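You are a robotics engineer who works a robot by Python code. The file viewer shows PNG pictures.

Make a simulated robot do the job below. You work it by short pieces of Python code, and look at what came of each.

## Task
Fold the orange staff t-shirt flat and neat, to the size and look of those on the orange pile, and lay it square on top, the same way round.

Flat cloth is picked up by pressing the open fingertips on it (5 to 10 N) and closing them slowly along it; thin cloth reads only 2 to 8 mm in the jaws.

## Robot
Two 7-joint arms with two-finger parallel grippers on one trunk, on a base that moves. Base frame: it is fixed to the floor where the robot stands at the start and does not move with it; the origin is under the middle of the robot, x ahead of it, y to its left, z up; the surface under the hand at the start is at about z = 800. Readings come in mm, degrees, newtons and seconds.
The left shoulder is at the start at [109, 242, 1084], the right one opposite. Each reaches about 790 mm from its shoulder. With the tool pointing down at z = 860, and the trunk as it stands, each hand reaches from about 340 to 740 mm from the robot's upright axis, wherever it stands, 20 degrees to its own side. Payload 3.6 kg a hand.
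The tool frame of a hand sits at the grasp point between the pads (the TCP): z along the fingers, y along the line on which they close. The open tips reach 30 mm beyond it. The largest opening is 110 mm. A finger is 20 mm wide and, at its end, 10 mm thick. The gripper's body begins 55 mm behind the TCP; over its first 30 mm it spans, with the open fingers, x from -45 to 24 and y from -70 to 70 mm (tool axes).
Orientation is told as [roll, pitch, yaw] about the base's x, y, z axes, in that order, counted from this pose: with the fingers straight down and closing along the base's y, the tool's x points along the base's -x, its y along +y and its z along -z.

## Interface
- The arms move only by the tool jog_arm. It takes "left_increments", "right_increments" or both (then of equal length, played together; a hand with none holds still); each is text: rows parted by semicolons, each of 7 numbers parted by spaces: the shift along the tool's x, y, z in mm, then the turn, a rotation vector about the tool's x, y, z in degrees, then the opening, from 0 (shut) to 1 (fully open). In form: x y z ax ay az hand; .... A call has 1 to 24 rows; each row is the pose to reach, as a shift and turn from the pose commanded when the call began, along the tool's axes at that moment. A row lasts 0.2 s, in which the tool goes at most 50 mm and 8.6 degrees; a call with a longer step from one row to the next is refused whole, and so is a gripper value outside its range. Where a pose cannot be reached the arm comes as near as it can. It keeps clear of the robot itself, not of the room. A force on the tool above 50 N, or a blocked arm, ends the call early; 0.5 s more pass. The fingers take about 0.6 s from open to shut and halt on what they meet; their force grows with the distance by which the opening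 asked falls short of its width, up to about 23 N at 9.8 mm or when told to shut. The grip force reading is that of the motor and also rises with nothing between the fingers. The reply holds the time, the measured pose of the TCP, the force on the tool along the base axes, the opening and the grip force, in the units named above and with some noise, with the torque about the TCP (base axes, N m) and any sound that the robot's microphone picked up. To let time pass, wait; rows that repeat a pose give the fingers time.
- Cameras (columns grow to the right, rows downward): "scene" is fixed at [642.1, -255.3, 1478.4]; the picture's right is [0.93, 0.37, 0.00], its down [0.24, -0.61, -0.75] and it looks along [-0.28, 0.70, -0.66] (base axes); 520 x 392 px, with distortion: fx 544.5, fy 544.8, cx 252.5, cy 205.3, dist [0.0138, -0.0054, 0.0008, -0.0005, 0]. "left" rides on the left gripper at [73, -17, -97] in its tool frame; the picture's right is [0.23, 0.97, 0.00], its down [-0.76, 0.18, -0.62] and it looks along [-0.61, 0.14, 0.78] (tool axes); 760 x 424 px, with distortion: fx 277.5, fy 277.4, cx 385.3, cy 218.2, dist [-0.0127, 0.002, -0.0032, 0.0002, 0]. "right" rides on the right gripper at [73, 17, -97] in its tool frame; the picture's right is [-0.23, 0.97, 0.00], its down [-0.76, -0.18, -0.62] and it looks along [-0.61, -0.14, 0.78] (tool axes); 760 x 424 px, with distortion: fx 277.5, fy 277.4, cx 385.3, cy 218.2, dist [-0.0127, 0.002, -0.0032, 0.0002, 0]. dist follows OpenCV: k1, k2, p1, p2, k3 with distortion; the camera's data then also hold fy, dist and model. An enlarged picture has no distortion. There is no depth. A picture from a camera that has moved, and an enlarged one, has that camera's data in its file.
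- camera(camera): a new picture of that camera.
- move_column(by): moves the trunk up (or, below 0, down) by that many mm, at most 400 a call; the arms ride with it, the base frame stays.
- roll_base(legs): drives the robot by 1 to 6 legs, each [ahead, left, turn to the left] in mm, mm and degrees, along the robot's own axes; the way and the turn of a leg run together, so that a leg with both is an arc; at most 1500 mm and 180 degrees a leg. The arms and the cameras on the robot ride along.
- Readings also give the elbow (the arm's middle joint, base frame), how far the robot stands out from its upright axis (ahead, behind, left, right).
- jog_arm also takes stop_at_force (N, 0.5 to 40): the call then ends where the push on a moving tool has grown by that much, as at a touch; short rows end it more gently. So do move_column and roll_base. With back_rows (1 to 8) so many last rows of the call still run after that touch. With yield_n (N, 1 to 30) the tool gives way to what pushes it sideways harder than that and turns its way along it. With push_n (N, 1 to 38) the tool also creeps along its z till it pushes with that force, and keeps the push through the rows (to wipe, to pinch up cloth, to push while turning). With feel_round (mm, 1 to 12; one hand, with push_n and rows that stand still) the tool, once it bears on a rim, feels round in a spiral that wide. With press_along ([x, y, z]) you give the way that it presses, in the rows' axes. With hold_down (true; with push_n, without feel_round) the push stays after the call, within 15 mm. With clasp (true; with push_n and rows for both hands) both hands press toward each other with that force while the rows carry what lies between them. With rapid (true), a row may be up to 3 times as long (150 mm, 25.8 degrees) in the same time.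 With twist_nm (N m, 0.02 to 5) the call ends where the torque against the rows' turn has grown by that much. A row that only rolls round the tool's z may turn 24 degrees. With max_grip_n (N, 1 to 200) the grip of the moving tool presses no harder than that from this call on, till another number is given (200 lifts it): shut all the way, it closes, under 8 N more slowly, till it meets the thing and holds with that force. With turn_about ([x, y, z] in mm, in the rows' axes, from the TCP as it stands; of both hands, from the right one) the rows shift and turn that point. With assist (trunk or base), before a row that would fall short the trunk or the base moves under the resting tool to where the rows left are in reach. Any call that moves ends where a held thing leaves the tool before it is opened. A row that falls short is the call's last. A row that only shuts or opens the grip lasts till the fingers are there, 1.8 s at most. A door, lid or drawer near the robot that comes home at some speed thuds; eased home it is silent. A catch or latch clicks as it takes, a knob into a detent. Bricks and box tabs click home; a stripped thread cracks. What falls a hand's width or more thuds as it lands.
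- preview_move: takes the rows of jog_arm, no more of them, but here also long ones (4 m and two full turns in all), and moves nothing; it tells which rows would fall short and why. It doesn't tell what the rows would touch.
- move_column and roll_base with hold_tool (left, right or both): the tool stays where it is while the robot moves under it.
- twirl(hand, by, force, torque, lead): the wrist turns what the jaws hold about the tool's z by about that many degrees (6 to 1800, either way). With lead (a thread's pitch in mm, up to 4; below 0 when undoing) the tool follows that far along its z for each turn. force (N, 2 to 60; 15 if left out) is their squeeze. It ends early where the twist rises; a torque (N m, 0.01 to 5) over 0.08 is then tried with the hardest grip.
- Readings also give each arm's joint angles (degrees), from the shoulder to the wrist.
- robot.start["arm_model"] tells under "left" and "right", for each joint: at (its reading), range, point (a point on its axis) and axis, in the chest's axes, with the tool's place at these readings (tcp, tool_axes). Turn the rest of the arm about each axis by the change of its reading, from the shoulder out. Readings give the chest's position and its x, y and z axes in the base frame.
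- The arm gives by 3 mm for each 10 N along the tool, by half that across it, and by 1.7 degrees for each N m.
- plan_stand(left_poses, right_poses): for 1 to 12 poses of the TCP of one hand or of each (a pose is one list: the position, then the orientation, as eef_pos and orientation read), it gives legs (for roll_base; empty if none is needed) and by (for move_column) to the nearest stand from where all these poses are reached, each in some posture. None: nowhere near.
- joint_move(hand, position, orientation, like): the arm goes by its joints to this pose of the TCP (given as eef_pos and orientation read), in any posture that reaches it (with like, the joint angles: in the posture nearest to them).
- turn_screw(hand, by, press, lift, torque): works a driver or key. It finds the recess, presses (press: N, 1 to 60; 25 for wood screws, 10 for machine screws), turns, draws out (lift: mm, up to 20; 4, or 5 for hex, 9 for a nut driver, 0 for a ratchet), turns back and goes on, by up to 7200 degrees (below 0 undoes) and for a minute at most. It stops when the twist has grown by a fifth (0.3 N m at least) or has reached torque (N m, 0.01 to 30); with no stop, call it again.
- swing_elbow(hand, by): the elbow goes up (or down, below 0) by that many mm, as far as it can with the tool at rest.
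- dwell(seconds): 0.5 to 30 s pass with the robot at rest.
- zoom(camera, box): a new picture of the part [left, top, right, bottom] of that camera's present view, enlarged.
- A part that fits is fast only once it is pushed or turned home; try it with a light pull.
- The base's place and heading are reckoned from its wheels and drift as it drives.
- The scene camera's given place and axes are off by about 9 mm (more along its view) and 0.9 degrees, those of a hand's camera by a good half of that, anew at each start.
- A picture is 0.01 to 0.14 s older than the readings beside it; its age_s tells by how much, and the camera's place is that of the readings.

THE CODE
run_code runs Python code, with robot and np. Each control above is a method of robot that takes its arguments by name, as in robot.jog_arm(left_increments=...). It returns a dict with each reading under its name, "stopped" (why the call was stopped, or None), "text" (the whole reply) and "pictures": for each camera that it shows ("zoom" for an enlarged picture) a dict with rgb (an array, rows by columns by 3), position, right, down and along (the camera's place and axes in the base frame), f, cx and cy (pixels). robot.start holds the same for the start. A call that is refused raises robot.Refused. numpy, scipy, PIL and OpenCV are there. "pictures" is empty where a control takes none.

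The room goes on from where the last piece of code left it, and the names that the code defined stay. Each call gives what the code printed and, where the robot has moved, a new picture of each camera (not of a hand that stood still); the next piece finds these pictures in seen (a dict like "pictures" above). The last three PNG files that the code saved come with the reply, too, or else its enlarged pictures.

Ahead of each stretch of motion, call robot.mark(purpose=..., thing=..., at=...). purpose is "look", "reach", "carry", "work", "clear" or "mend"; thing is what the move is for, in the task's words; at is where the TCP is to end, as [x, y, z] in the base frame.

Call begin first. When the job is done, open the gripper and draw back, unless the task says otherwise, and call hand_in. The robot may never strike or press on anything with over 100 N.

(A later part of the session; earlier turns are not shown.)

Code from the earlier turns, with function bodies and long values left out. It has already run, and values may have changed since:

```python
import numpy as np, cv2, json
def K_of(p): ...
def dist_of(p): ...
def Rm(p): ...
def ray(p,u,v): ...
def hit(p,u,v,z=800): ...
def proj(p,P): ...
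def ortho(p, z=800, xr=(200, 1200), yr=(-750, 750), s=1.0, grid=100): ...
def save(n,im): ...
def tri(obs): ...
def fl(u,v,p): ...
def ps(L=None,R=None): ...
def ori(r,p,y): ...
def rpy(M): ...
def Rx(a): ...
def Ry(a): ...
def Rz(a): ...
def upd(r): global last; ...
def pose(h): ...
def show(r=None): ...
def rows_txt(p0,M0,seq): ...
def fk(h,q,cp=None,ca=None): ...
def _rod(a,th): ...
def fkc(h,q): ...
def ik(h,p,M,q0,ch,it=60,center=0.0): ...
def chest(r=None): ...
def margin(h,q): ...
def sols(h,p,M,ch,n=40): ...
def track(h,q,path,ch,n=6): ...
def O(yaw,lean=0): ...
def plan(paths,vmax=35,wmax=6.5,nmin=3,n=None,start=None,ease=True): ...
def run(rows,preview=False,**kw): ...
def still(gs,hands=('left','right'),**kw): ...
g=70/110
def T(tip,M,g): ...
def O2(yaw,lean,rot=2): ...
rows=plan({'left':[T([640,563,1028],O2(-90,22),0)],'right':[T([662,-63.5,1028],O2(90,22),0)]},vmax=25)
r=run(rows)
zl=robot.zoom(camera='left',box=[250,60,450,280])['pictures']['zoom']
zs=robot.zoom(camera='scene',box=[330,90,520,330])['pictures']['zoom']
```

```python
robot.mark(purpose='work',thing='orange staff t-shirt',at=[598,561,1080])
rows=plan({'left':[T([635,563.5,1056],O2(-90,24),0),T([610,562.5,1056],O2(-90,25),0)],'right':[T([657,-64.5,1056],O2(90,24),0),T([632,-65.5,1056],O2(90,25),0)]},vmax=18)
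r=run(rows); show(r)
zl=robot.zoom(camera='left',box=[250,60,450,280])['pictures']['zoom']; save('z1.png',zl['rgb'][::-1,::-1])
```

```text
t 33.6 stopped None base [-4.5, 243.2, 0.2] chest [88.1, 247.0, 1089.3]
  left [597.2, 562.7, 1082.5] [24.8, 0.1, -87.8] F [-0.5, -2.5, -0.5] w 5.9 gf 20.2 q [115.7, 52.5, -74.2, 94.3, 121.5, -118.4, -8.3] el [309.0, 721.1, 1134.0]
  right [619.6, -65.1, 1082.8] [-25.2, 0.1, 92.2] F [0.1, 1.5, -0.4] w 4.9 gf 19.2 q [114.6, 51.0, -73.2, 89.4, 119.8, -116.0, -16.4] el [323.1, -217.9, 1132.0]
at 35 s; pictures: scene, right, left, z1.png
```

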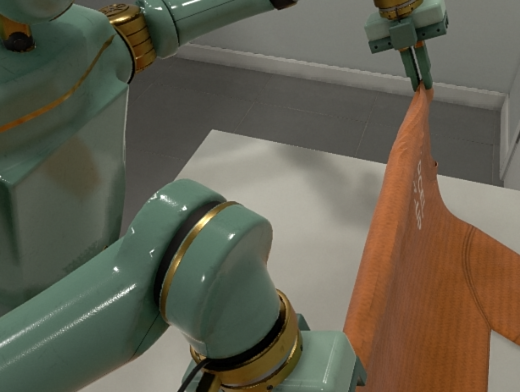

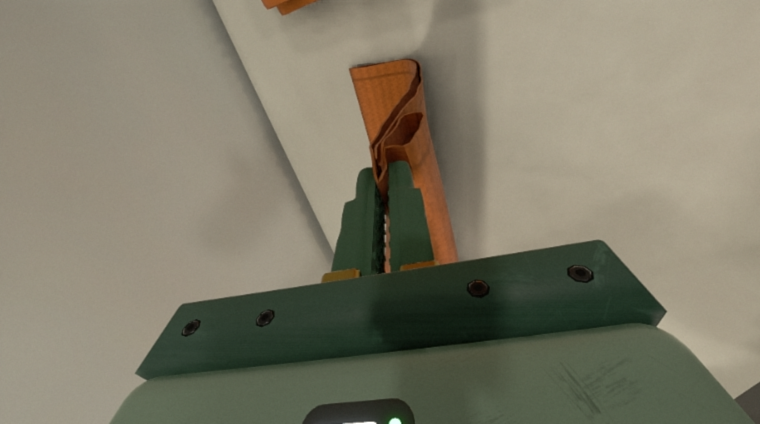

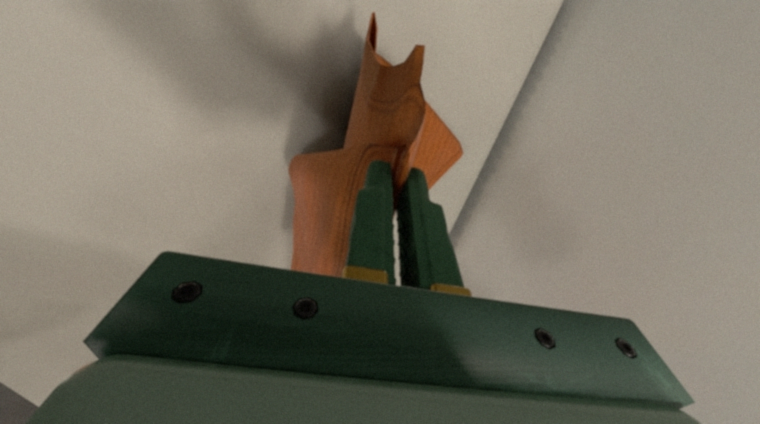

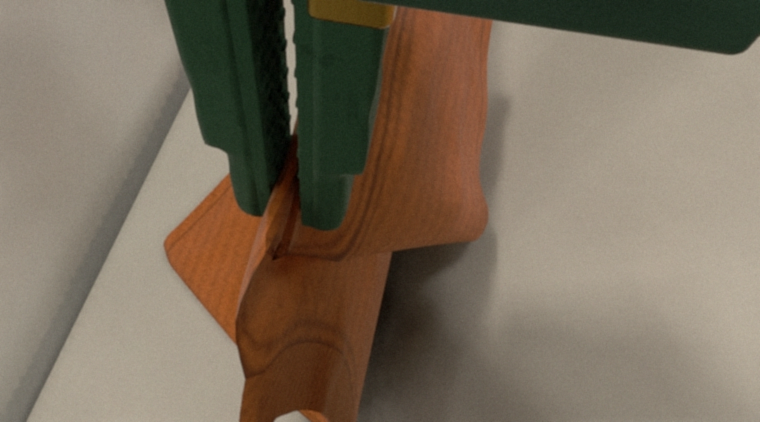

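```python
def LR(x,z,lean,sp=0,gL=0,gR=None):
    # tip positions along the shirt's own axes, from the left hand's x
    yl=562.5+(x-610)*0.035+sp
    return T([x,yl,z],O2(-90,lean),gL),T([x+22,yl-628-2*sp,z],O2(90,lean),gL if gR is None else gR)
def both(ws): return {'left':[w[0] for w in ws],'right':[w[1] for w in ws]}
robot.mark(purpose='work',thing='orange staff t-shirt',at=[380,555,838])
full=plan(both([LR(598,1028,25),LR(505,935,25),LR(420,845,24),LR(390,812,22)]),vmax=22); run(full,preview=True)
rows=plan(both([LR(598,1028,25),LR(505,935,25)]),vmax=20)
r=run(rows); show(r)
```

```text
preview 17 rows: left hand would fall short: row 14, 15, 16, 17 (row 14: joint 4 at its end (1 is at the shoulder); short by 8.0 mm and 0.0 degrees; the last pose is in reach with the trunk moved by 50.0 mm; with assist the robot looks for a place from which the rows are in reach)
t 38.2 stopped None base [-4.5, 243.2, 0.2] chest [87.7, 247.0, 1089.3]
  left [492.3, 558.0, 962.5] [25.3, 0.0, -88.0] F [-0.3, -2.3, -0.1] w 5.9 gf 20.2 q [100.7, 71.1, -75.4, 127.8, 107.1, -104.0, 0.2] el [230.9, 775.8, 1084.0]
  right [513.8, -69.5, 961.9] [-25.1, 0.2, 91.8] F [-0.2, 1.4, -0.4] w 4.9 gf 19.0 q [99.4, 71.0, -74.2, 123.2, 106.7, -101.4, -8.3] el [238.8, -279.0, 1081.9]
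at 39 s; pictures: scene, right, left
```

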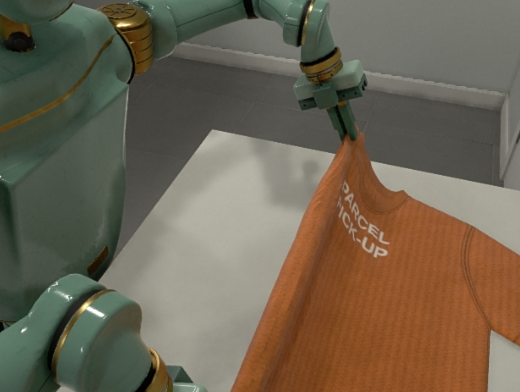

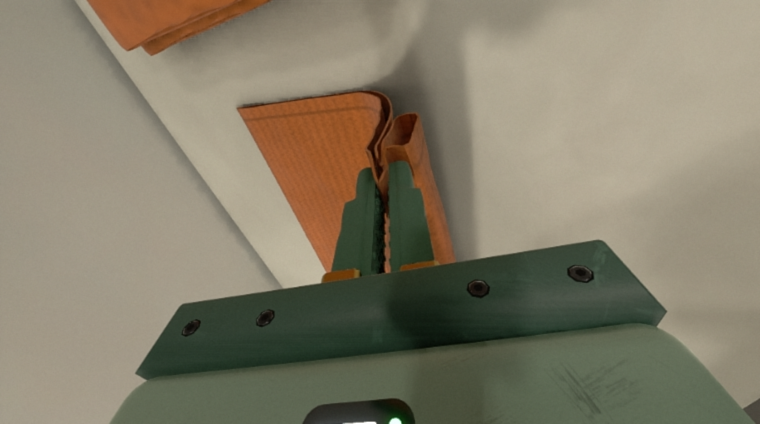

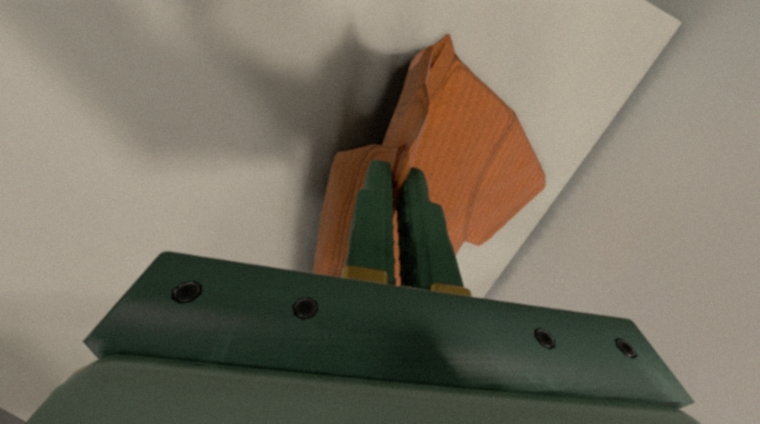

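```python
rows=plan(both([LR(492,895,24),LR(440,848,20),LR(400,811,15)]),vmax=18)
r=run(rows,preview=True)
if 'every row' in r['text']:
    r=run(rows,); show(r)
```

```text
preview 12 rows: every row is in reach
t 41.5 stopped None base [-4.6, 243.2, 0.2] chest [87.6, 247.0, 1089.4]
  left [392.1, 555.2, 840.5] [15.3, 0.0, -88.1] F [0.2, -1.8, 0.3] w 5.9 gf 20.6 q [83.5, 80.0, -83.0, 141.7, 90.8, -93.0, 3.6] el [181.2, 792.0, 1058.9]
  right [413.9, -71.8, 840.8] [-15.1, -0.2, 92.0] F [0.3, 1.2, 0.4] w 4.9 gf 19.5 q [82.7, 81.0, -81.0, 137.1, 92.5, -89.8, -6.4] el [183.9, -298.0, 1061.1]
at 42 s; pictures: scene, right, left
```

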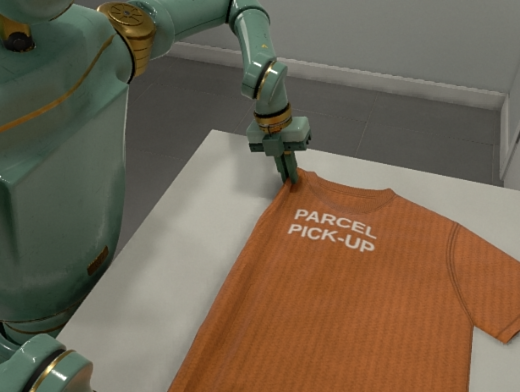

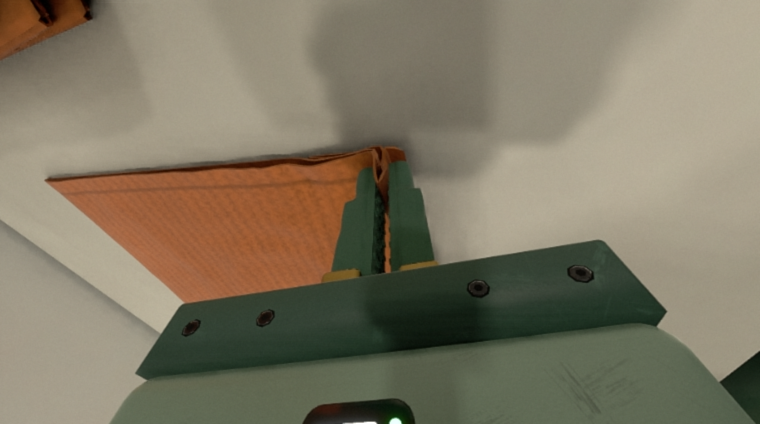

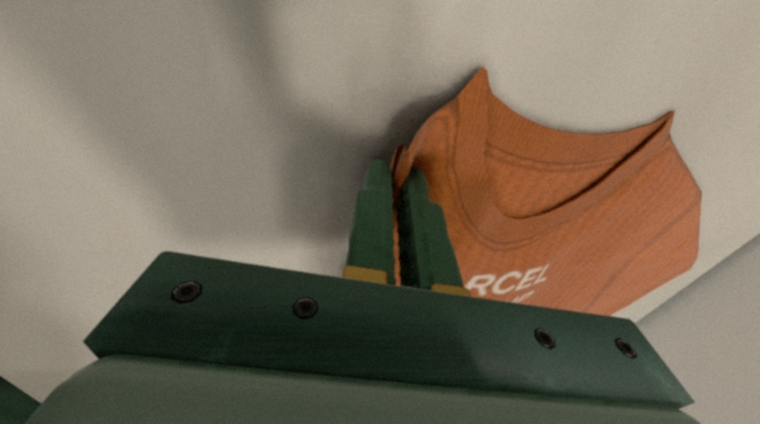

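```python
ft=hit(seen['left'],672,111,804); hc=hit(seen['right'],46,180,803); print(ft,hc)
xl=ft[0]+63.5+2.5; xr=hc[0]-102
yl=ft[1]-72; yr=hc[1]+17-3.5
print(xl,yl,xr,yr)
robot.mark(purpose='clear',thing='orange staff t-shirt',at=[380,554,880])
ws=[LR(396,814,13,gL=0.15),LR(382,820,7,gL=0.42),LR(378,850,2,gL=0.5)]
rows=plan(both(ws),vmax=10,ease=False); run(rows,preview=True)
st={h:rows[h][-1] for h in rows}
rows2=plan({'left':[T([420,556,885],O2(-90,0),0.6),T([xl,yl,885],O2(-90,0),g)],'right':[T([442,-70,885],O2(90,0),0.6),T([xr,yr,885],O2(90,0),g)]},vmax=35,start=st)
r=run(rows); show(r)
robot.mark(purpose='reach',thing='orange staff t-shirt',at=[float(xl),float(yl),915])
r=run(rows2); show(r)
```

```text
[586.5 620.9 804. ] [767.  -75.1 803. ]
652.5496457226106 548.8722326672637 665.0146438361023 -61.562984243150424
preview 5 rows: every row is in reach
t 43.3 stopped None base [-4.6, 243.2, 0.2] chest [87.8, 246.9, 1089.1]
  left [377.5, 554.3, 880.0] [1.9, 0.1, -88.0] F [0.2, -0.2, -0.2] w 54.7 gf 0.1 q [95.8, 77.1, -84.0, 137.2, 119.9, -108.0, 6.2] el [200.0, 787.1, 1073.1]
  right [399.0, -74.4, 879.5] [-2.2, -0.2, 91.9] F [0.0, 0.0, 0.1] w 55.1 gf 0.0 q [94.8, 78.4, -82.8, 132.8, 119.5, -106.9, -3.2] el [201.1, -293.9, 1073.1]
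t 46.0 stopped None base [-4.6, 243.2, 0.2] chest [88.0, 246.9, 1089.1]
  left [652.3, 548.8, 913.9] [-0.3, 0.1, -88.1] F [0.0, 0.1, 0.0] w 68.8 gf 0.1 q [100.6, 33.4, -77.5, 58.8, 123.1, -120.5, -22.8] el [380.0, 638.9, 1073.0]
  right [665.6, -60.7, 913.5] [0.4, 0.0, 92.2] F [-0.2, 0.1, 0.2] w 68.9 gf 0.1 q [100.6, 32.2, -76.7, 53.5, 122.0, -120.6, -30.2] el [388.0, -135.0, 1073.1]
at 46 s; pictures: scene, right, left
```

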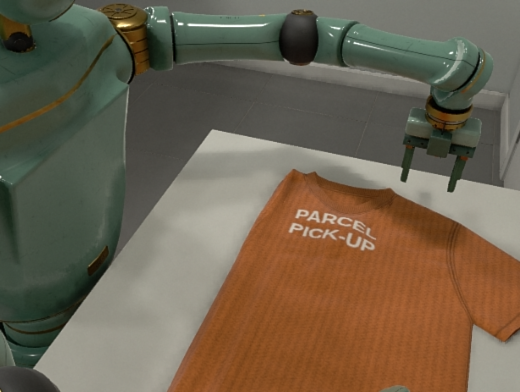

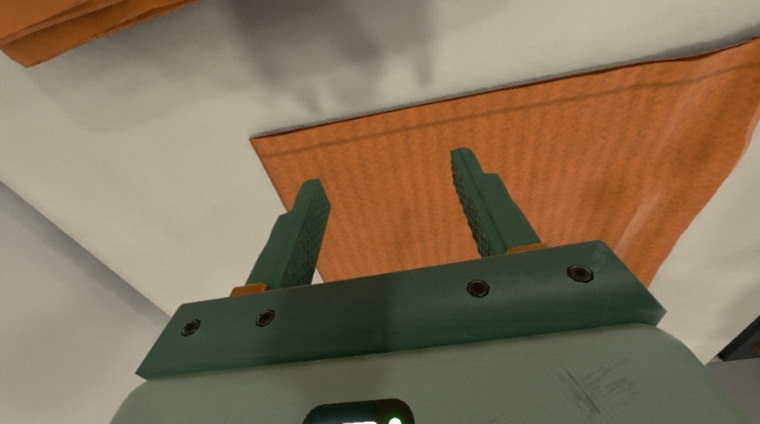

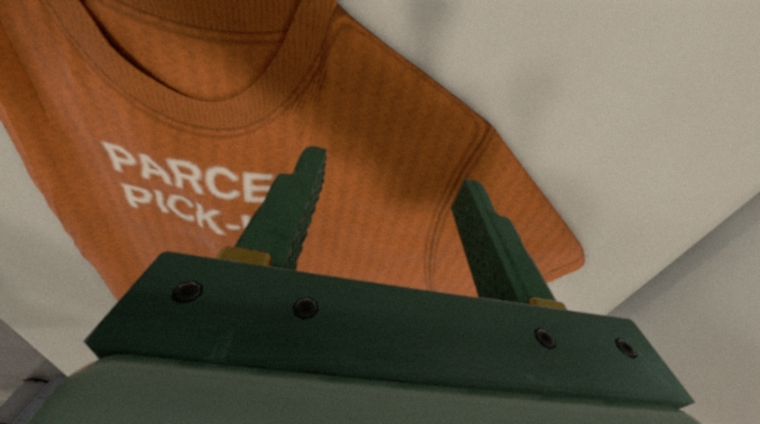

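```python
P3=dict(seen)
save('o_scene.png',ortho(P3['scene'],z=806,xr=(280,900),yr=(0,720),s=1.5,grid=50))
save('o_h.png',np.hstack([ortho(P3['left'],z=805,xr=(300,920),yr=(250,680),s=1.5,grid=50),ortho(P3['right'],z=805,xr=(300,920),yr=(-180,250),s=1.5,grid=50)]))
zs=robot.zoom(camera='scene',box=[150,150,470,392])['pictures']['zoom']; save('z1.png',cv2.resize(zs['rgb'],None,fx=2,fy=2,interpolation=cv2.INTER_CUBIC))
```

```text
at 46 s; pictures: o_scene.png, o_h.png, z1.png
```

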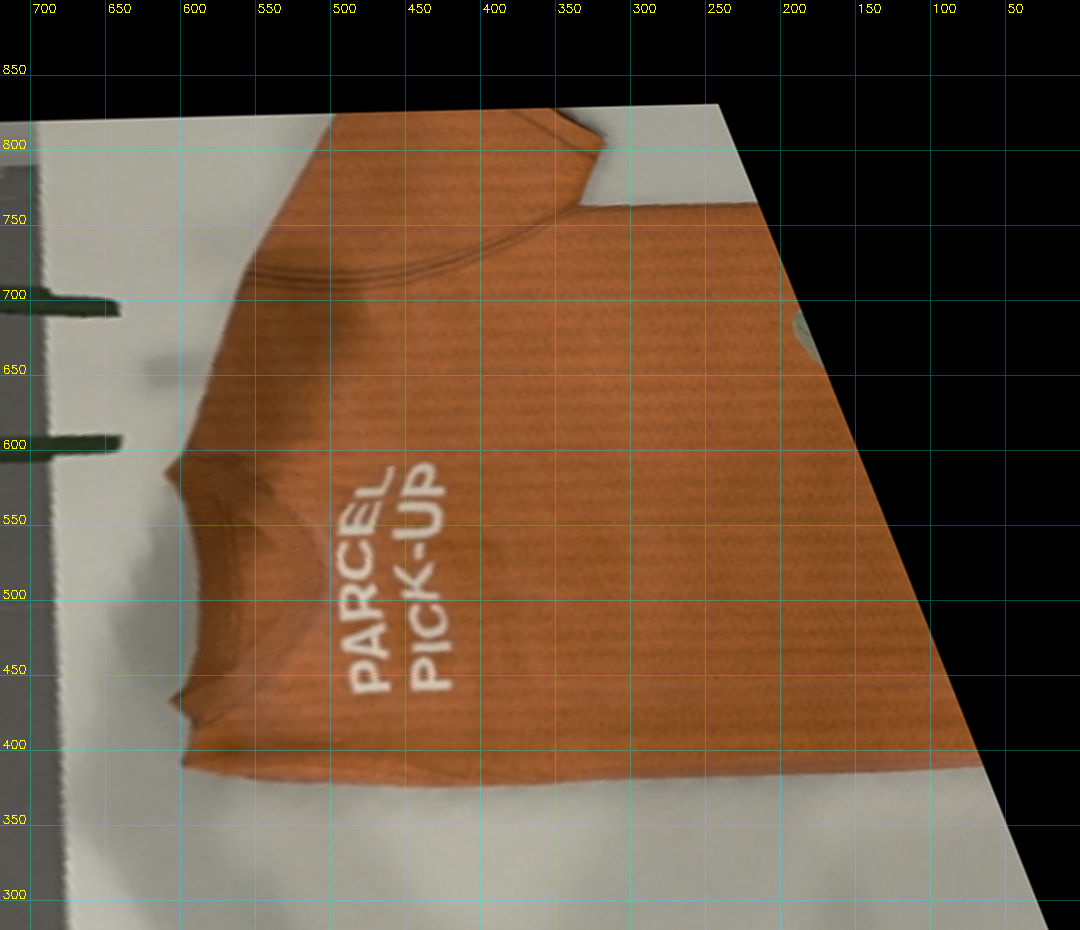

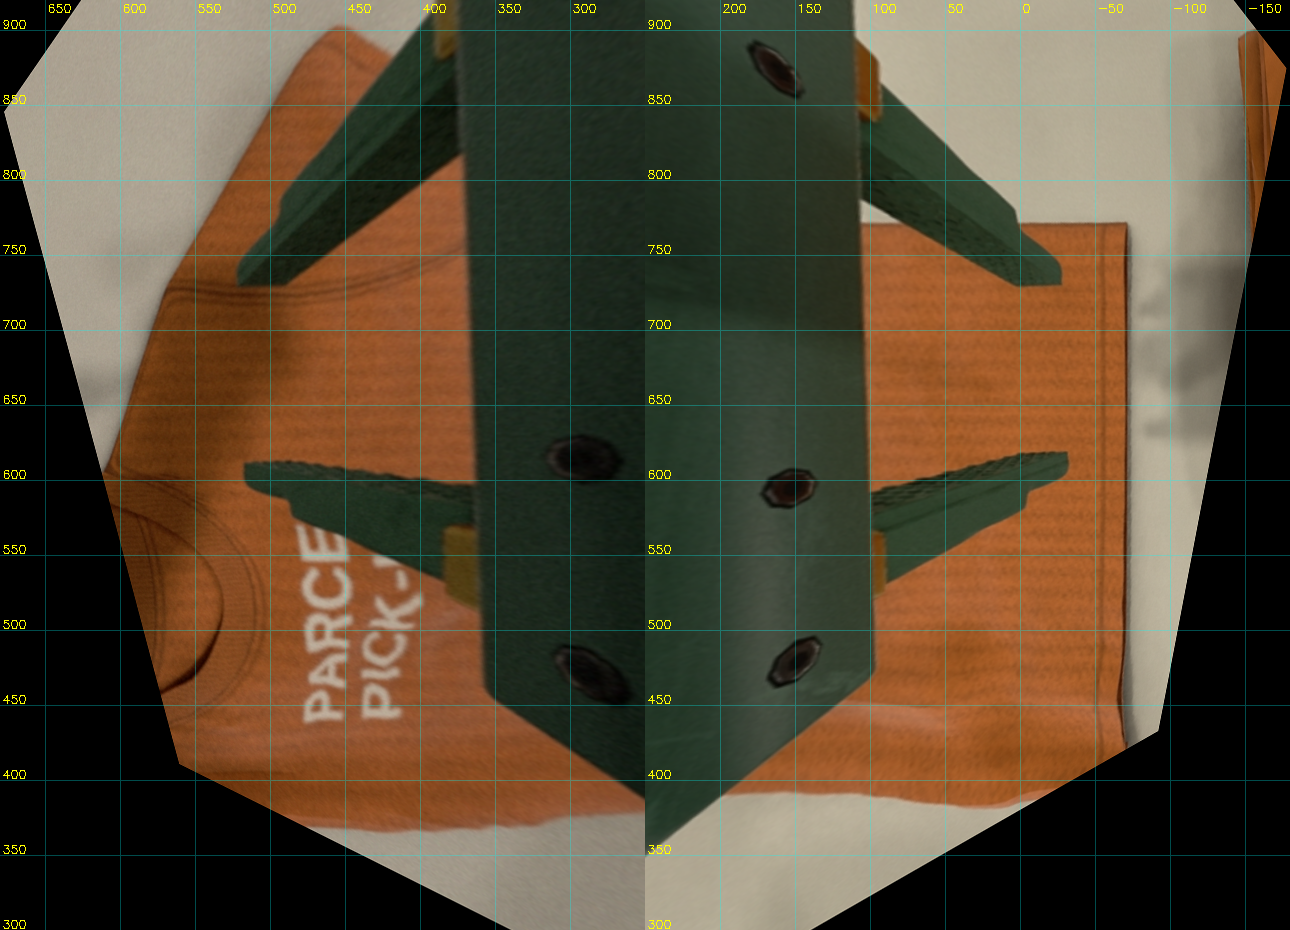

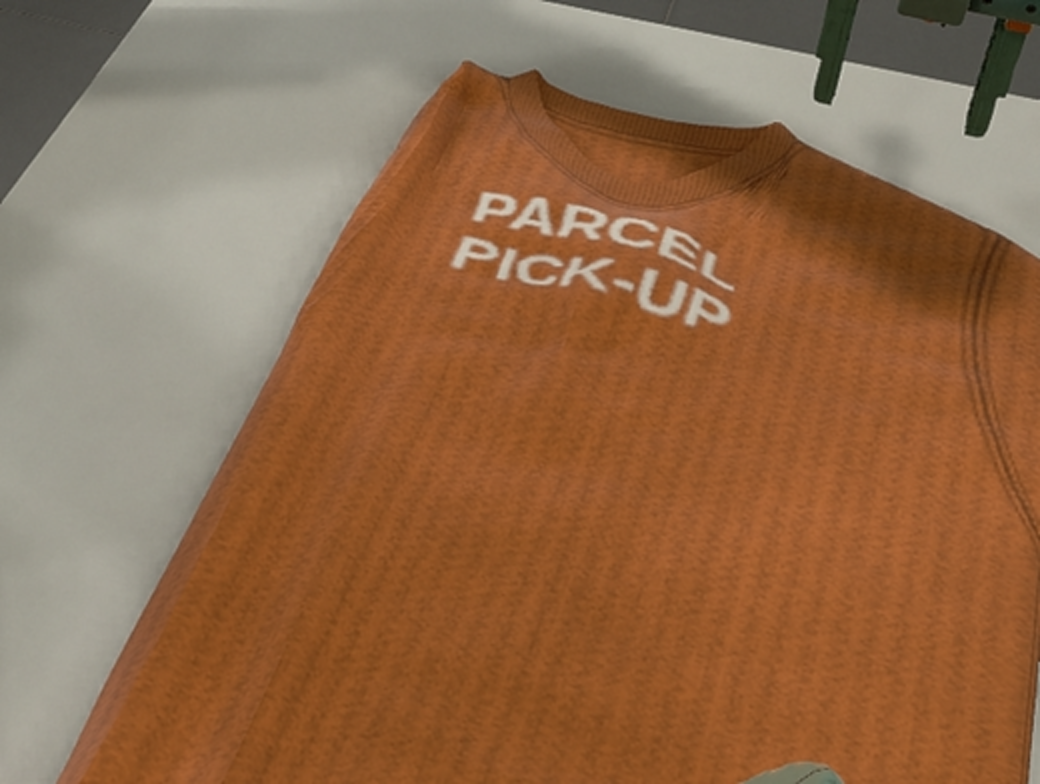

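```python
robot.mark(purpose='reach',thing='orange staff t-shirt',at=[663,562,832])
rows=plan({'left':[([663,562,843],O2(-90,0,1),g)],'right':[([676,-55,843],O2(90,0,1),g)]},vmax=22)
r=run(rows); show(r)
r=still([g]*6,push_n=7); show(r)
```

```text
t 47.5 stopped None base [-4.6, 243.2, 0.2] chest [88.0, 247.0, 1089.1]
  left [663.5, 562.1, 842.0] [-0.1, -0.4, -88.6] F [0.1, -0.1, 0.3] w 68.8 gf 0.0 q [92.9, 31.3, -75.2, 51.7, 113.1, -110.4, -34.2] el [381.0, 629.2, 1036.2]
  right [676.3, -56.0, 842.8] [0.1, 0.0, 91.2] F [-0.1, -0.1, 0.3] w 68.9 gf 0.0 q [93.6, 28.7, -75.4, 47.4, 112.3, -110.1, -37.7] el [393.0, -117.0, 1038.0]
t 49.0 stopped None base [-4.5, 243.2, 0.2] chest [87.0, 247.0, 1089.6]
  left [663.4, 562.4, 830.3] [0.0, -0.4, -88.5] F [1.7, 1.0, 7.2] w 68.8 gf 0.1 q [91.6, 30.7, -75.0, 50.6, 111.4, -108.5, -35.7] el [380.9, 626.0, 1030.0]
  right [676.3, -55.7, 831.1] [0.0, 0.0, 91.2] F [0.8, -0.2, 6.2] w 68.9 gf 0.0 q [92.4, 28.2, -75.2, 46.4, 110.9, -108.3, -39.1] el [393.0, -115.0, 1031.9]
at 49 s; pictures: scene, right, left
```

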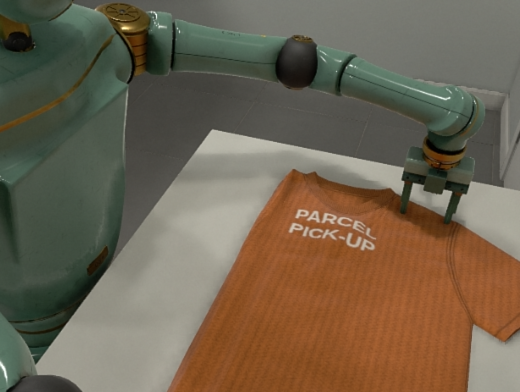

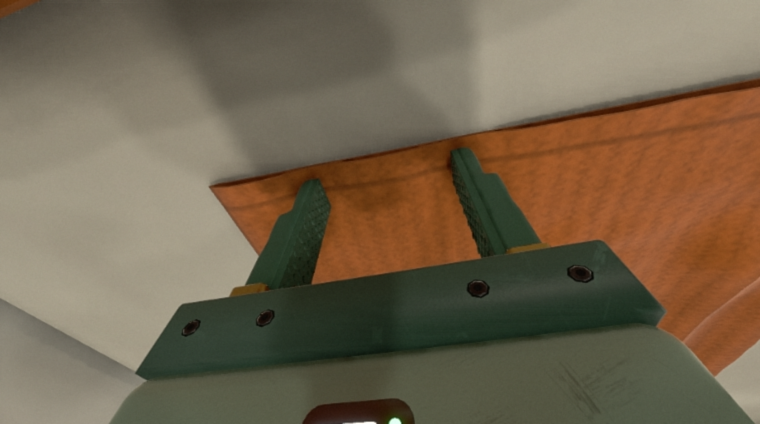

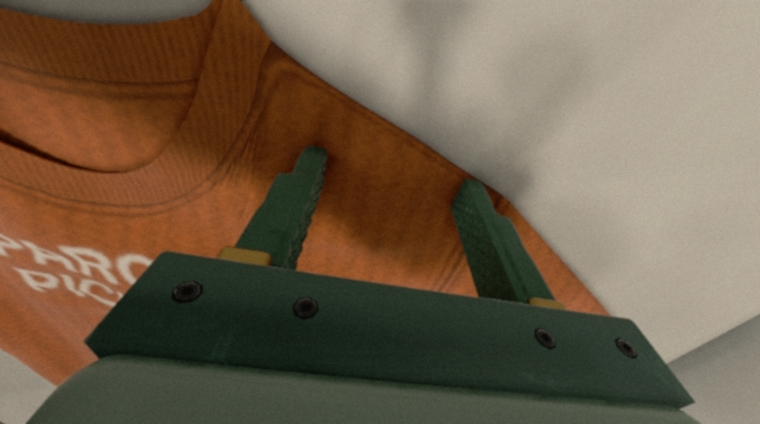

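```python
robot.mark(purpose='work',thing='orange staff t-shirt',at=[632,561,831])
def pinch_rows(h,d,w0,n=18,extra=2,full=None):
    p,M=pose(h); out=[]; d=np.array(d,float)
    for w in np.linspace(w0,0,n+1)[1:]:
        out.append((p+d*(w0-max(w,6))/2,M,w/110))
    return out+[out[-1]]*extra
d=-Rz(1)@np.array([1.,0,0])
r=run({h:pinch_rows(h,d,69) for h in('left','right')},push_n=7,max_grip_n=22); show(r)
zr=robot.zoom(camera='right',box=[270,80,570,250])['pictures']['zoom']; save('z1.png',zr['rgb'][::-1,::-1])
zl=robot.zoom(camera='left',box=[240,80,540,250])['pictures']['zoom']; save('z2.png',zl['rgb'][::-1,::-1])
```

```text
t 58.5 stopped None base [-4.6, 243.2, 0.2] chest [87.0, 247.1, 1089.3]
  left [631.8, 561.6, 830.3] [0.2, -0.2, -88.7] F [1.8, -0.4, 7.7] w 4.3 gf 22.9 q [89.9, 38.2, -75.7, 65.8, 112.8, -109.3, -27.8] el [360.0, 662.2, 1026.0]
  right [645.1, -55.5, 831.3] [-0.4, -0.1, 90.9] F [1.1, 0.5, 6.2] w 6.1 gf 9.8 q [90.5, 36.2, -75.7, 62.7, 112.4, -109.2, -30.2] el [372.0, -154.0, 1027.0]
at 59 s; pictures: scene, right, left, z1.png, z2.png
```

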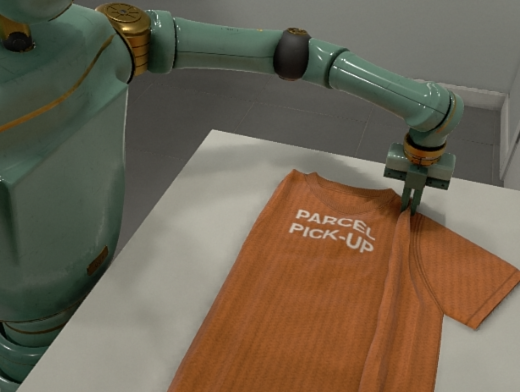

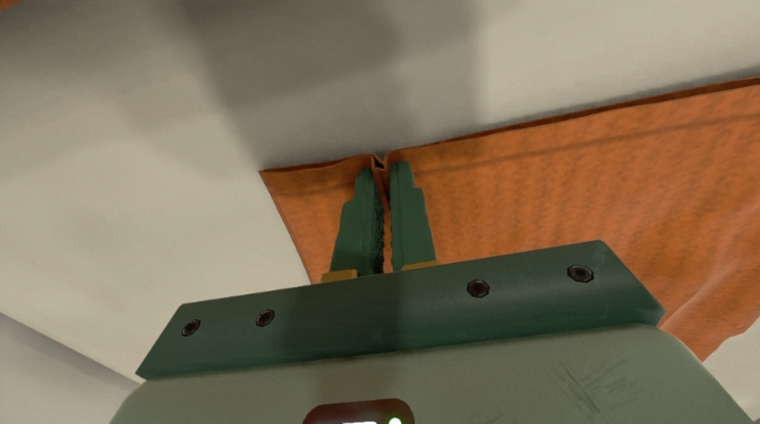

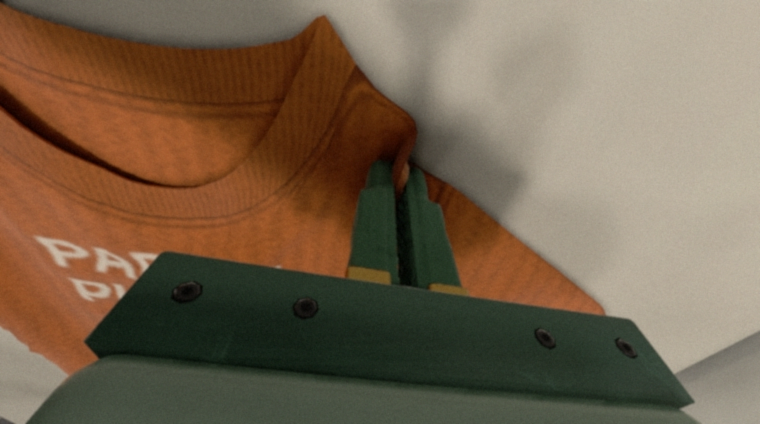

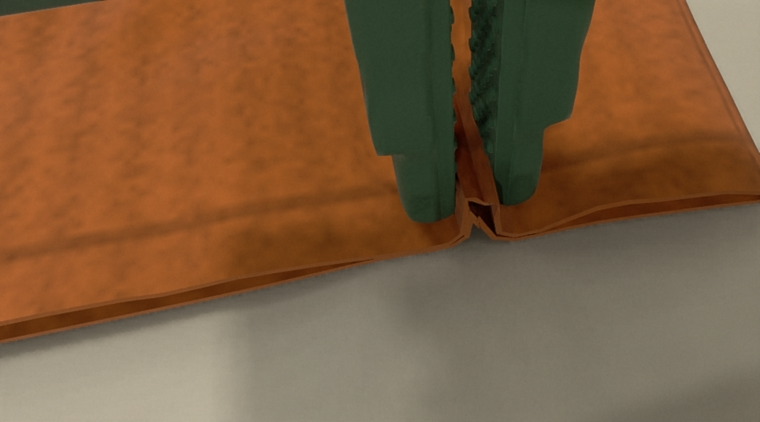

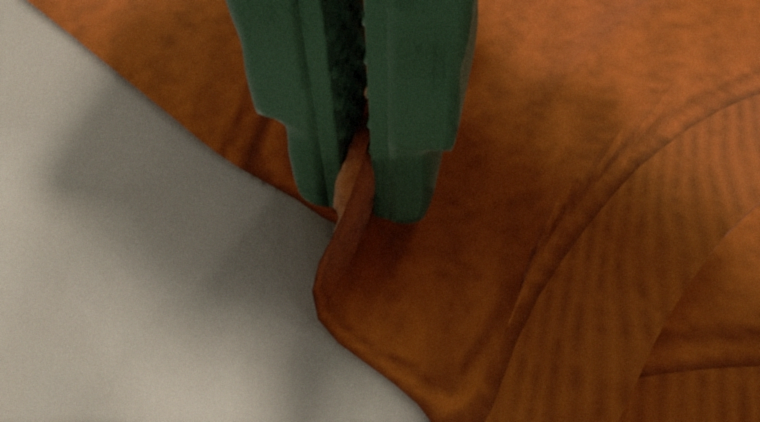

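```python
print('far hem corner',hit(seen['right'],260,171,803))
zr=robot.zoom(camera='right',box=[340,130,430,200])['pictures']['zoom']; save('z1.png',zr['rgb'][::-1,::-1])
save('o_scene.png',ortho(seen['scene'],z=806,xr=(280,900),yr=(0,720),s=1.5,grid=50))
save('o_h.png',np.hstack([ortho(seen['left'],z=805,xr=(300,920),yr=(350,680),s=1.5,grid=50),ortho(seen['right'],z=803,xr=(300,920),yr=(-180,150),s=1.5,grid=50)]))
```

```text
far hem corner [708.6 -74.4 803. ]
at 59 s; pictures: z1.png, o_scene.png, o_h.png
```

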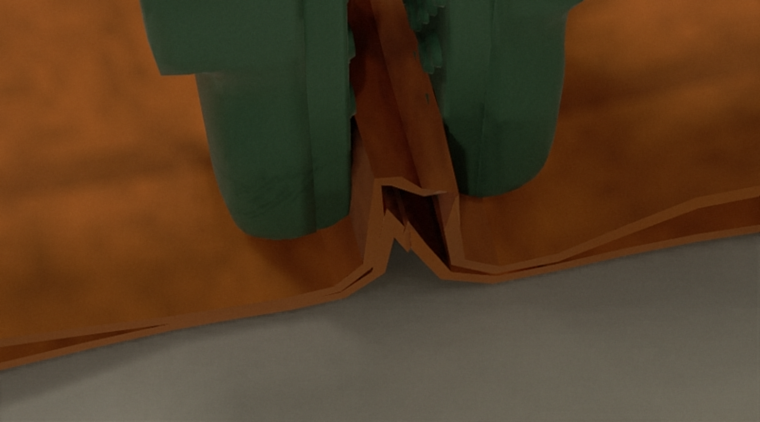

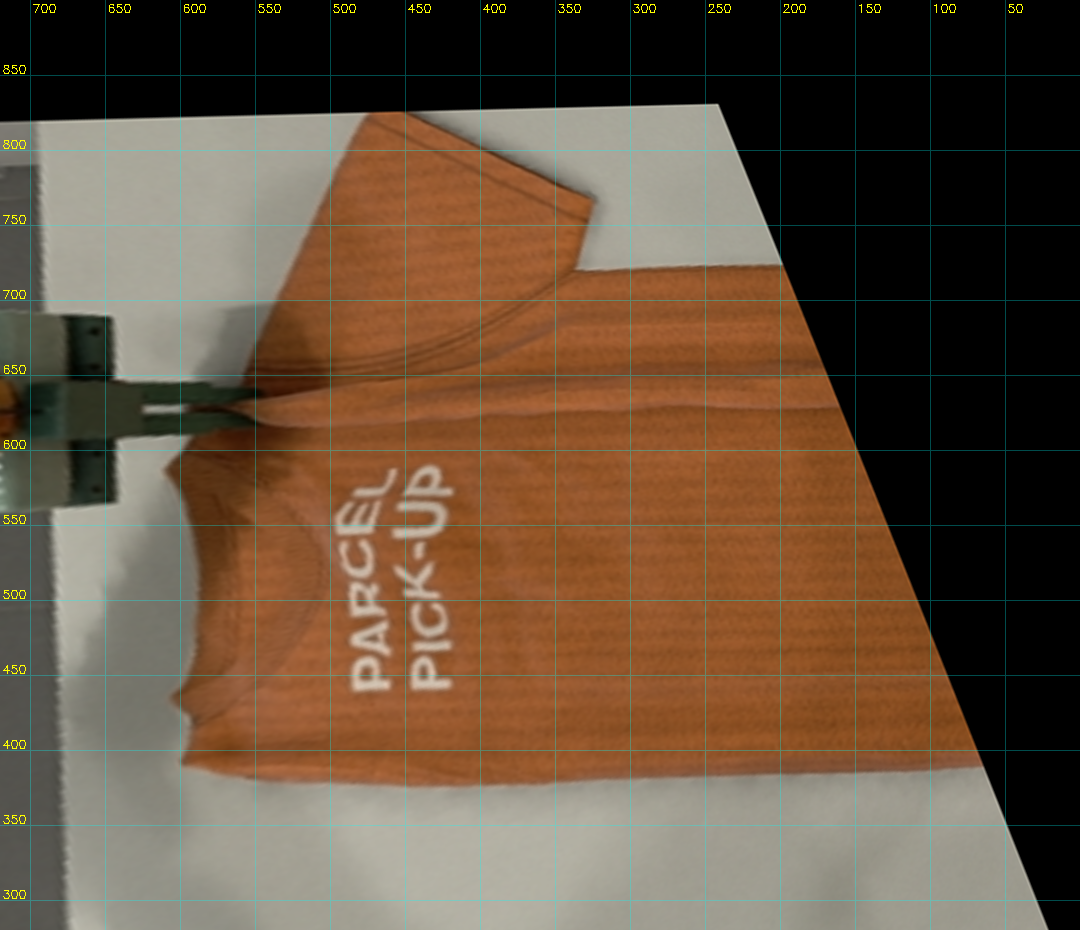

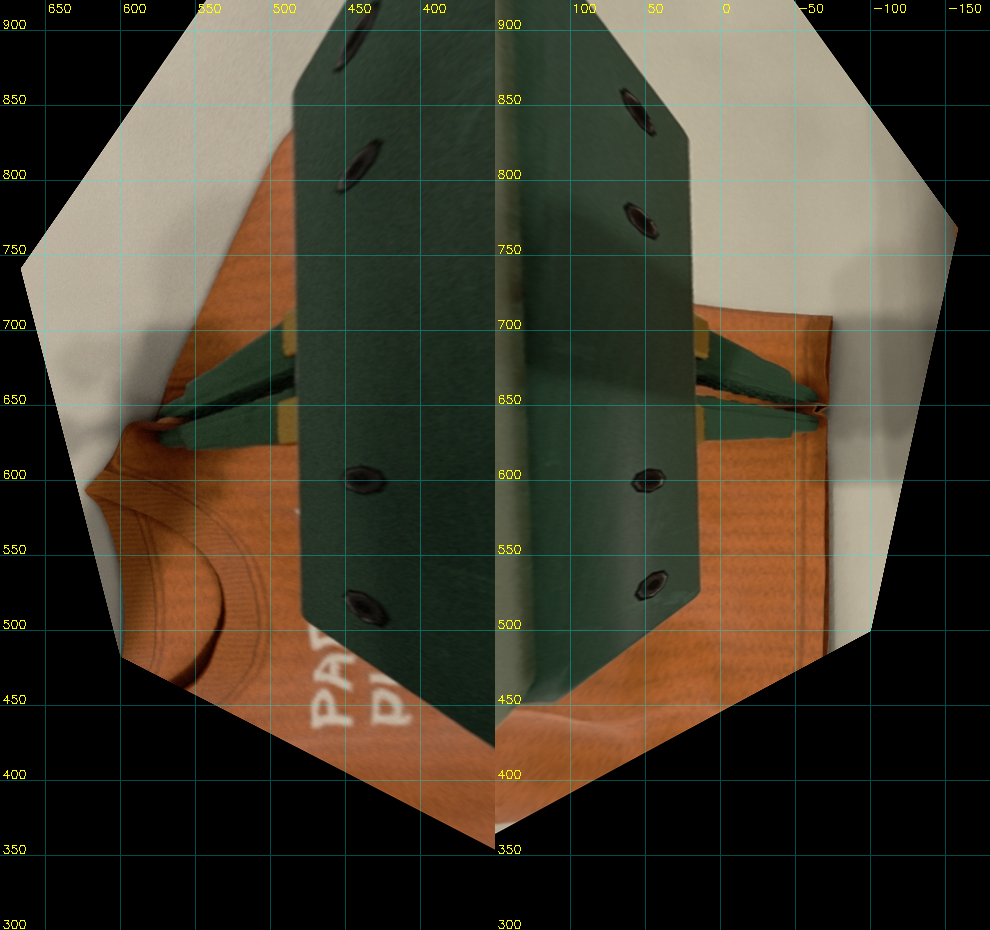

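```python
def FR(x,z,lean,sp=5,gL=0,dxr=13.3):
    yl=561.6+(x-632)*0.02
    return T([x,yl+sp,z],O2(-90,lean,1.2),gL),T([x+dxr,yl-617.1-sp,z],O2(90,lean,1.2),gL)
robot.mark(purpose='work',thing='orange staff t-shirt',at=[495,564,990])
rows=plan(both([FR(629,816,0,1),FR(590,860,-3,3),FR(490,962,-10,5)]),vmax=22)
rows={h:[(*pose(h),0)]+v for h,v in rows.items()}
run(rows,preview=True)
r=run(rows); show(r)
```

```text
preview 13 rows: every row is in reach
t 61.7 stopped None base [-4.6, 243.2, 0.2] chest [87.8, 247.0, 1089.3]
  left [496.4, 564.5, 987.7] [-10.1, -0.1, -88.9] F [0.7, -0.9, -0.6] w 4.3 gf 23.2 q [115.7, 55.9, -89.0, 97.4, 155.8, -135.8, 5.4] el [297.9, 732.0, 1123.9]
  right [508.2, -63.3, 987.8] [10.3, 0.1, 91.4] F [-0.2, 1.2, -0.4] w 6.1 gf 10.0 q [116.0, 54.4, -89.6, 95.3, 155.7, -136.2, 3.3] el [311.2, -229.9, 1125.9]
at 62 s; pictures: scene, right, left
```

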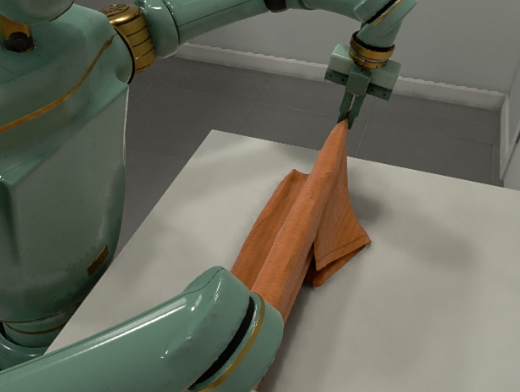

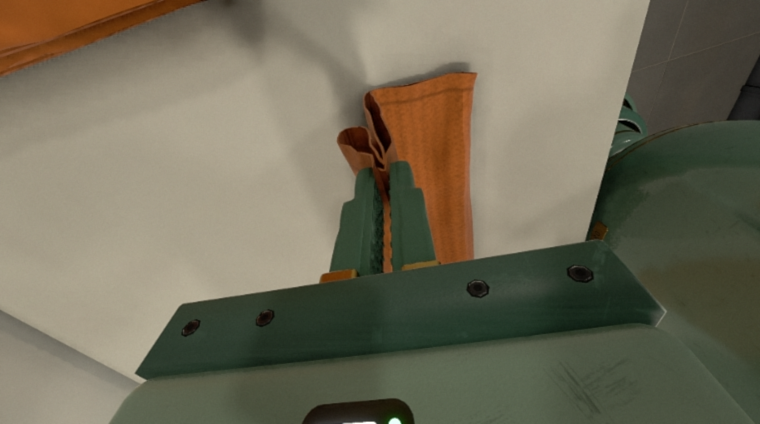

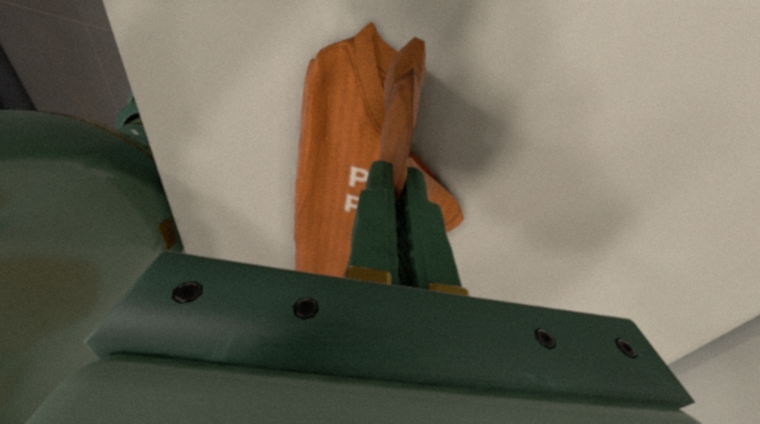

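```python
zs=robot.zoom(camera='scene',box=[240,150,400,310])['pictures']['zoom']; save('z1.png',cv2.resize(zs['rgb'],None,fx=2,fy=2,interpolation=cv2.INTER_CUBIC))
zl=robot.zoom(camera='left',box=[380,130,490,250])['pictures']['zoom']; save('z2.png',zl['rgb'][::-1,::-1])
print(hit(seen['scene'],371,242,803),hit(seen['scene'],316,286,803),hit(seen['left'],464,216,803),hit(seen['right'],477,73,805))
```

```text
[583.5 451.7 803. ] [523.  319.4 803. ] [590.3 459.4 803. ] [383.6 -63.2 805. ]
at 62 s; pictures: z1.png, z2.png
```

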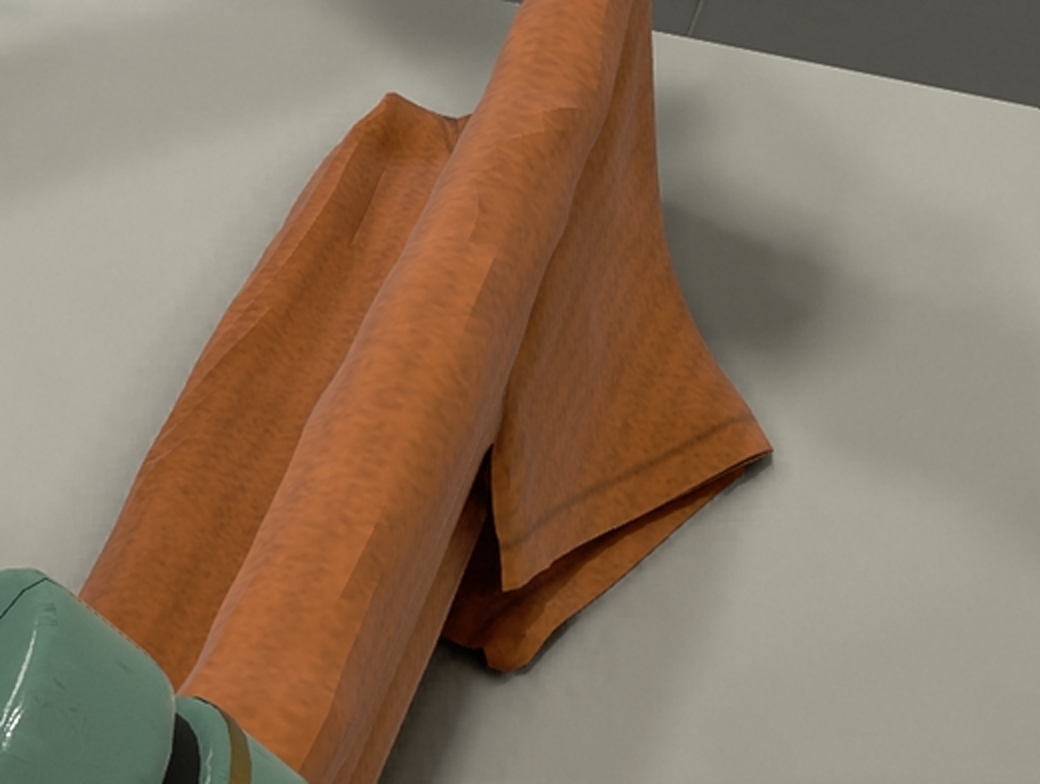

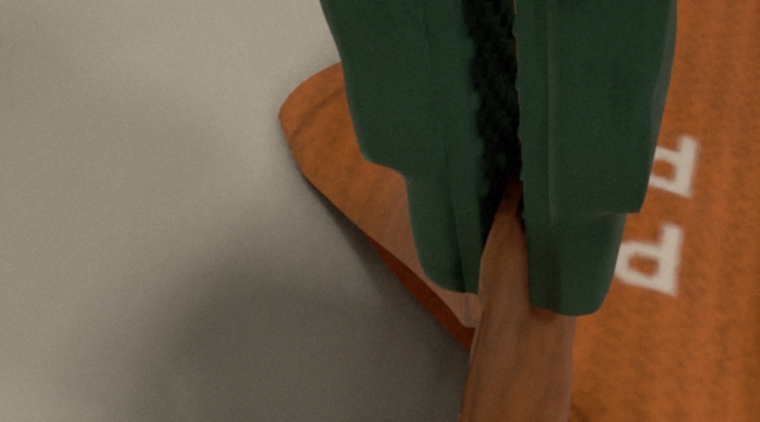

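```python
robot.mark(purpose='work',thing='orange staff t-shirt',at=[450,565,1055])
rows=plan(both([FR(445,1026,-8,7)]),vmax=16)
r=run(rows,preview=True)
if 'every row' in r['text']:
    r=run(rows); show(r)
    zs=robot.zoom(camera='scene',box=[200,110,400,310])['pictures']['zoom']; save('z1.png',cv2.resize(zs['rgb'],None,fx=2,fy=2,interpolation=cv2.INTER_CUBIC))
    zl=robot.zoom(camera='left',box=[300,40,500,280])['pictures']['zoom']; save('z2.png',zl['rgb'][::-1,::-1])
    zr=robot.zoom(camera='right',box=[300,60,480,200])['pictures']['zoom']; save('z3.png',zr['rgb'][::-1,::-1])
```

```text
preview 8 rows: every row is in reach
t 64.3 stopped None base [-4.5, 243.2, 0.2] chest [87.5, 247.1, 1090.0]
  left [448.7, 564.7, 1055.6] [-8.3, 0.1, -88.8] F [0.5, -0.7, -0.8] w 4.3 gf 24.0 q [152.4, 56.4, -122.7, 105.4, 164.0, -122.4, -4.3] el [244.0, 736.0, 1218.1]
  right [462.7, -65.3, 1056.5] [7.9, 0.0, 90.9] F [-0.2, 1.4, -0.2] w 6.1 gf 10.1 q [149.4, 55.9, -119.6, 103.3, 163.6, -124.0, -4.9] el [258.2, -238.0, 1214.0]
at 65 s; pictures: scene, right, left, z1.png, z2.png, z3.png
```

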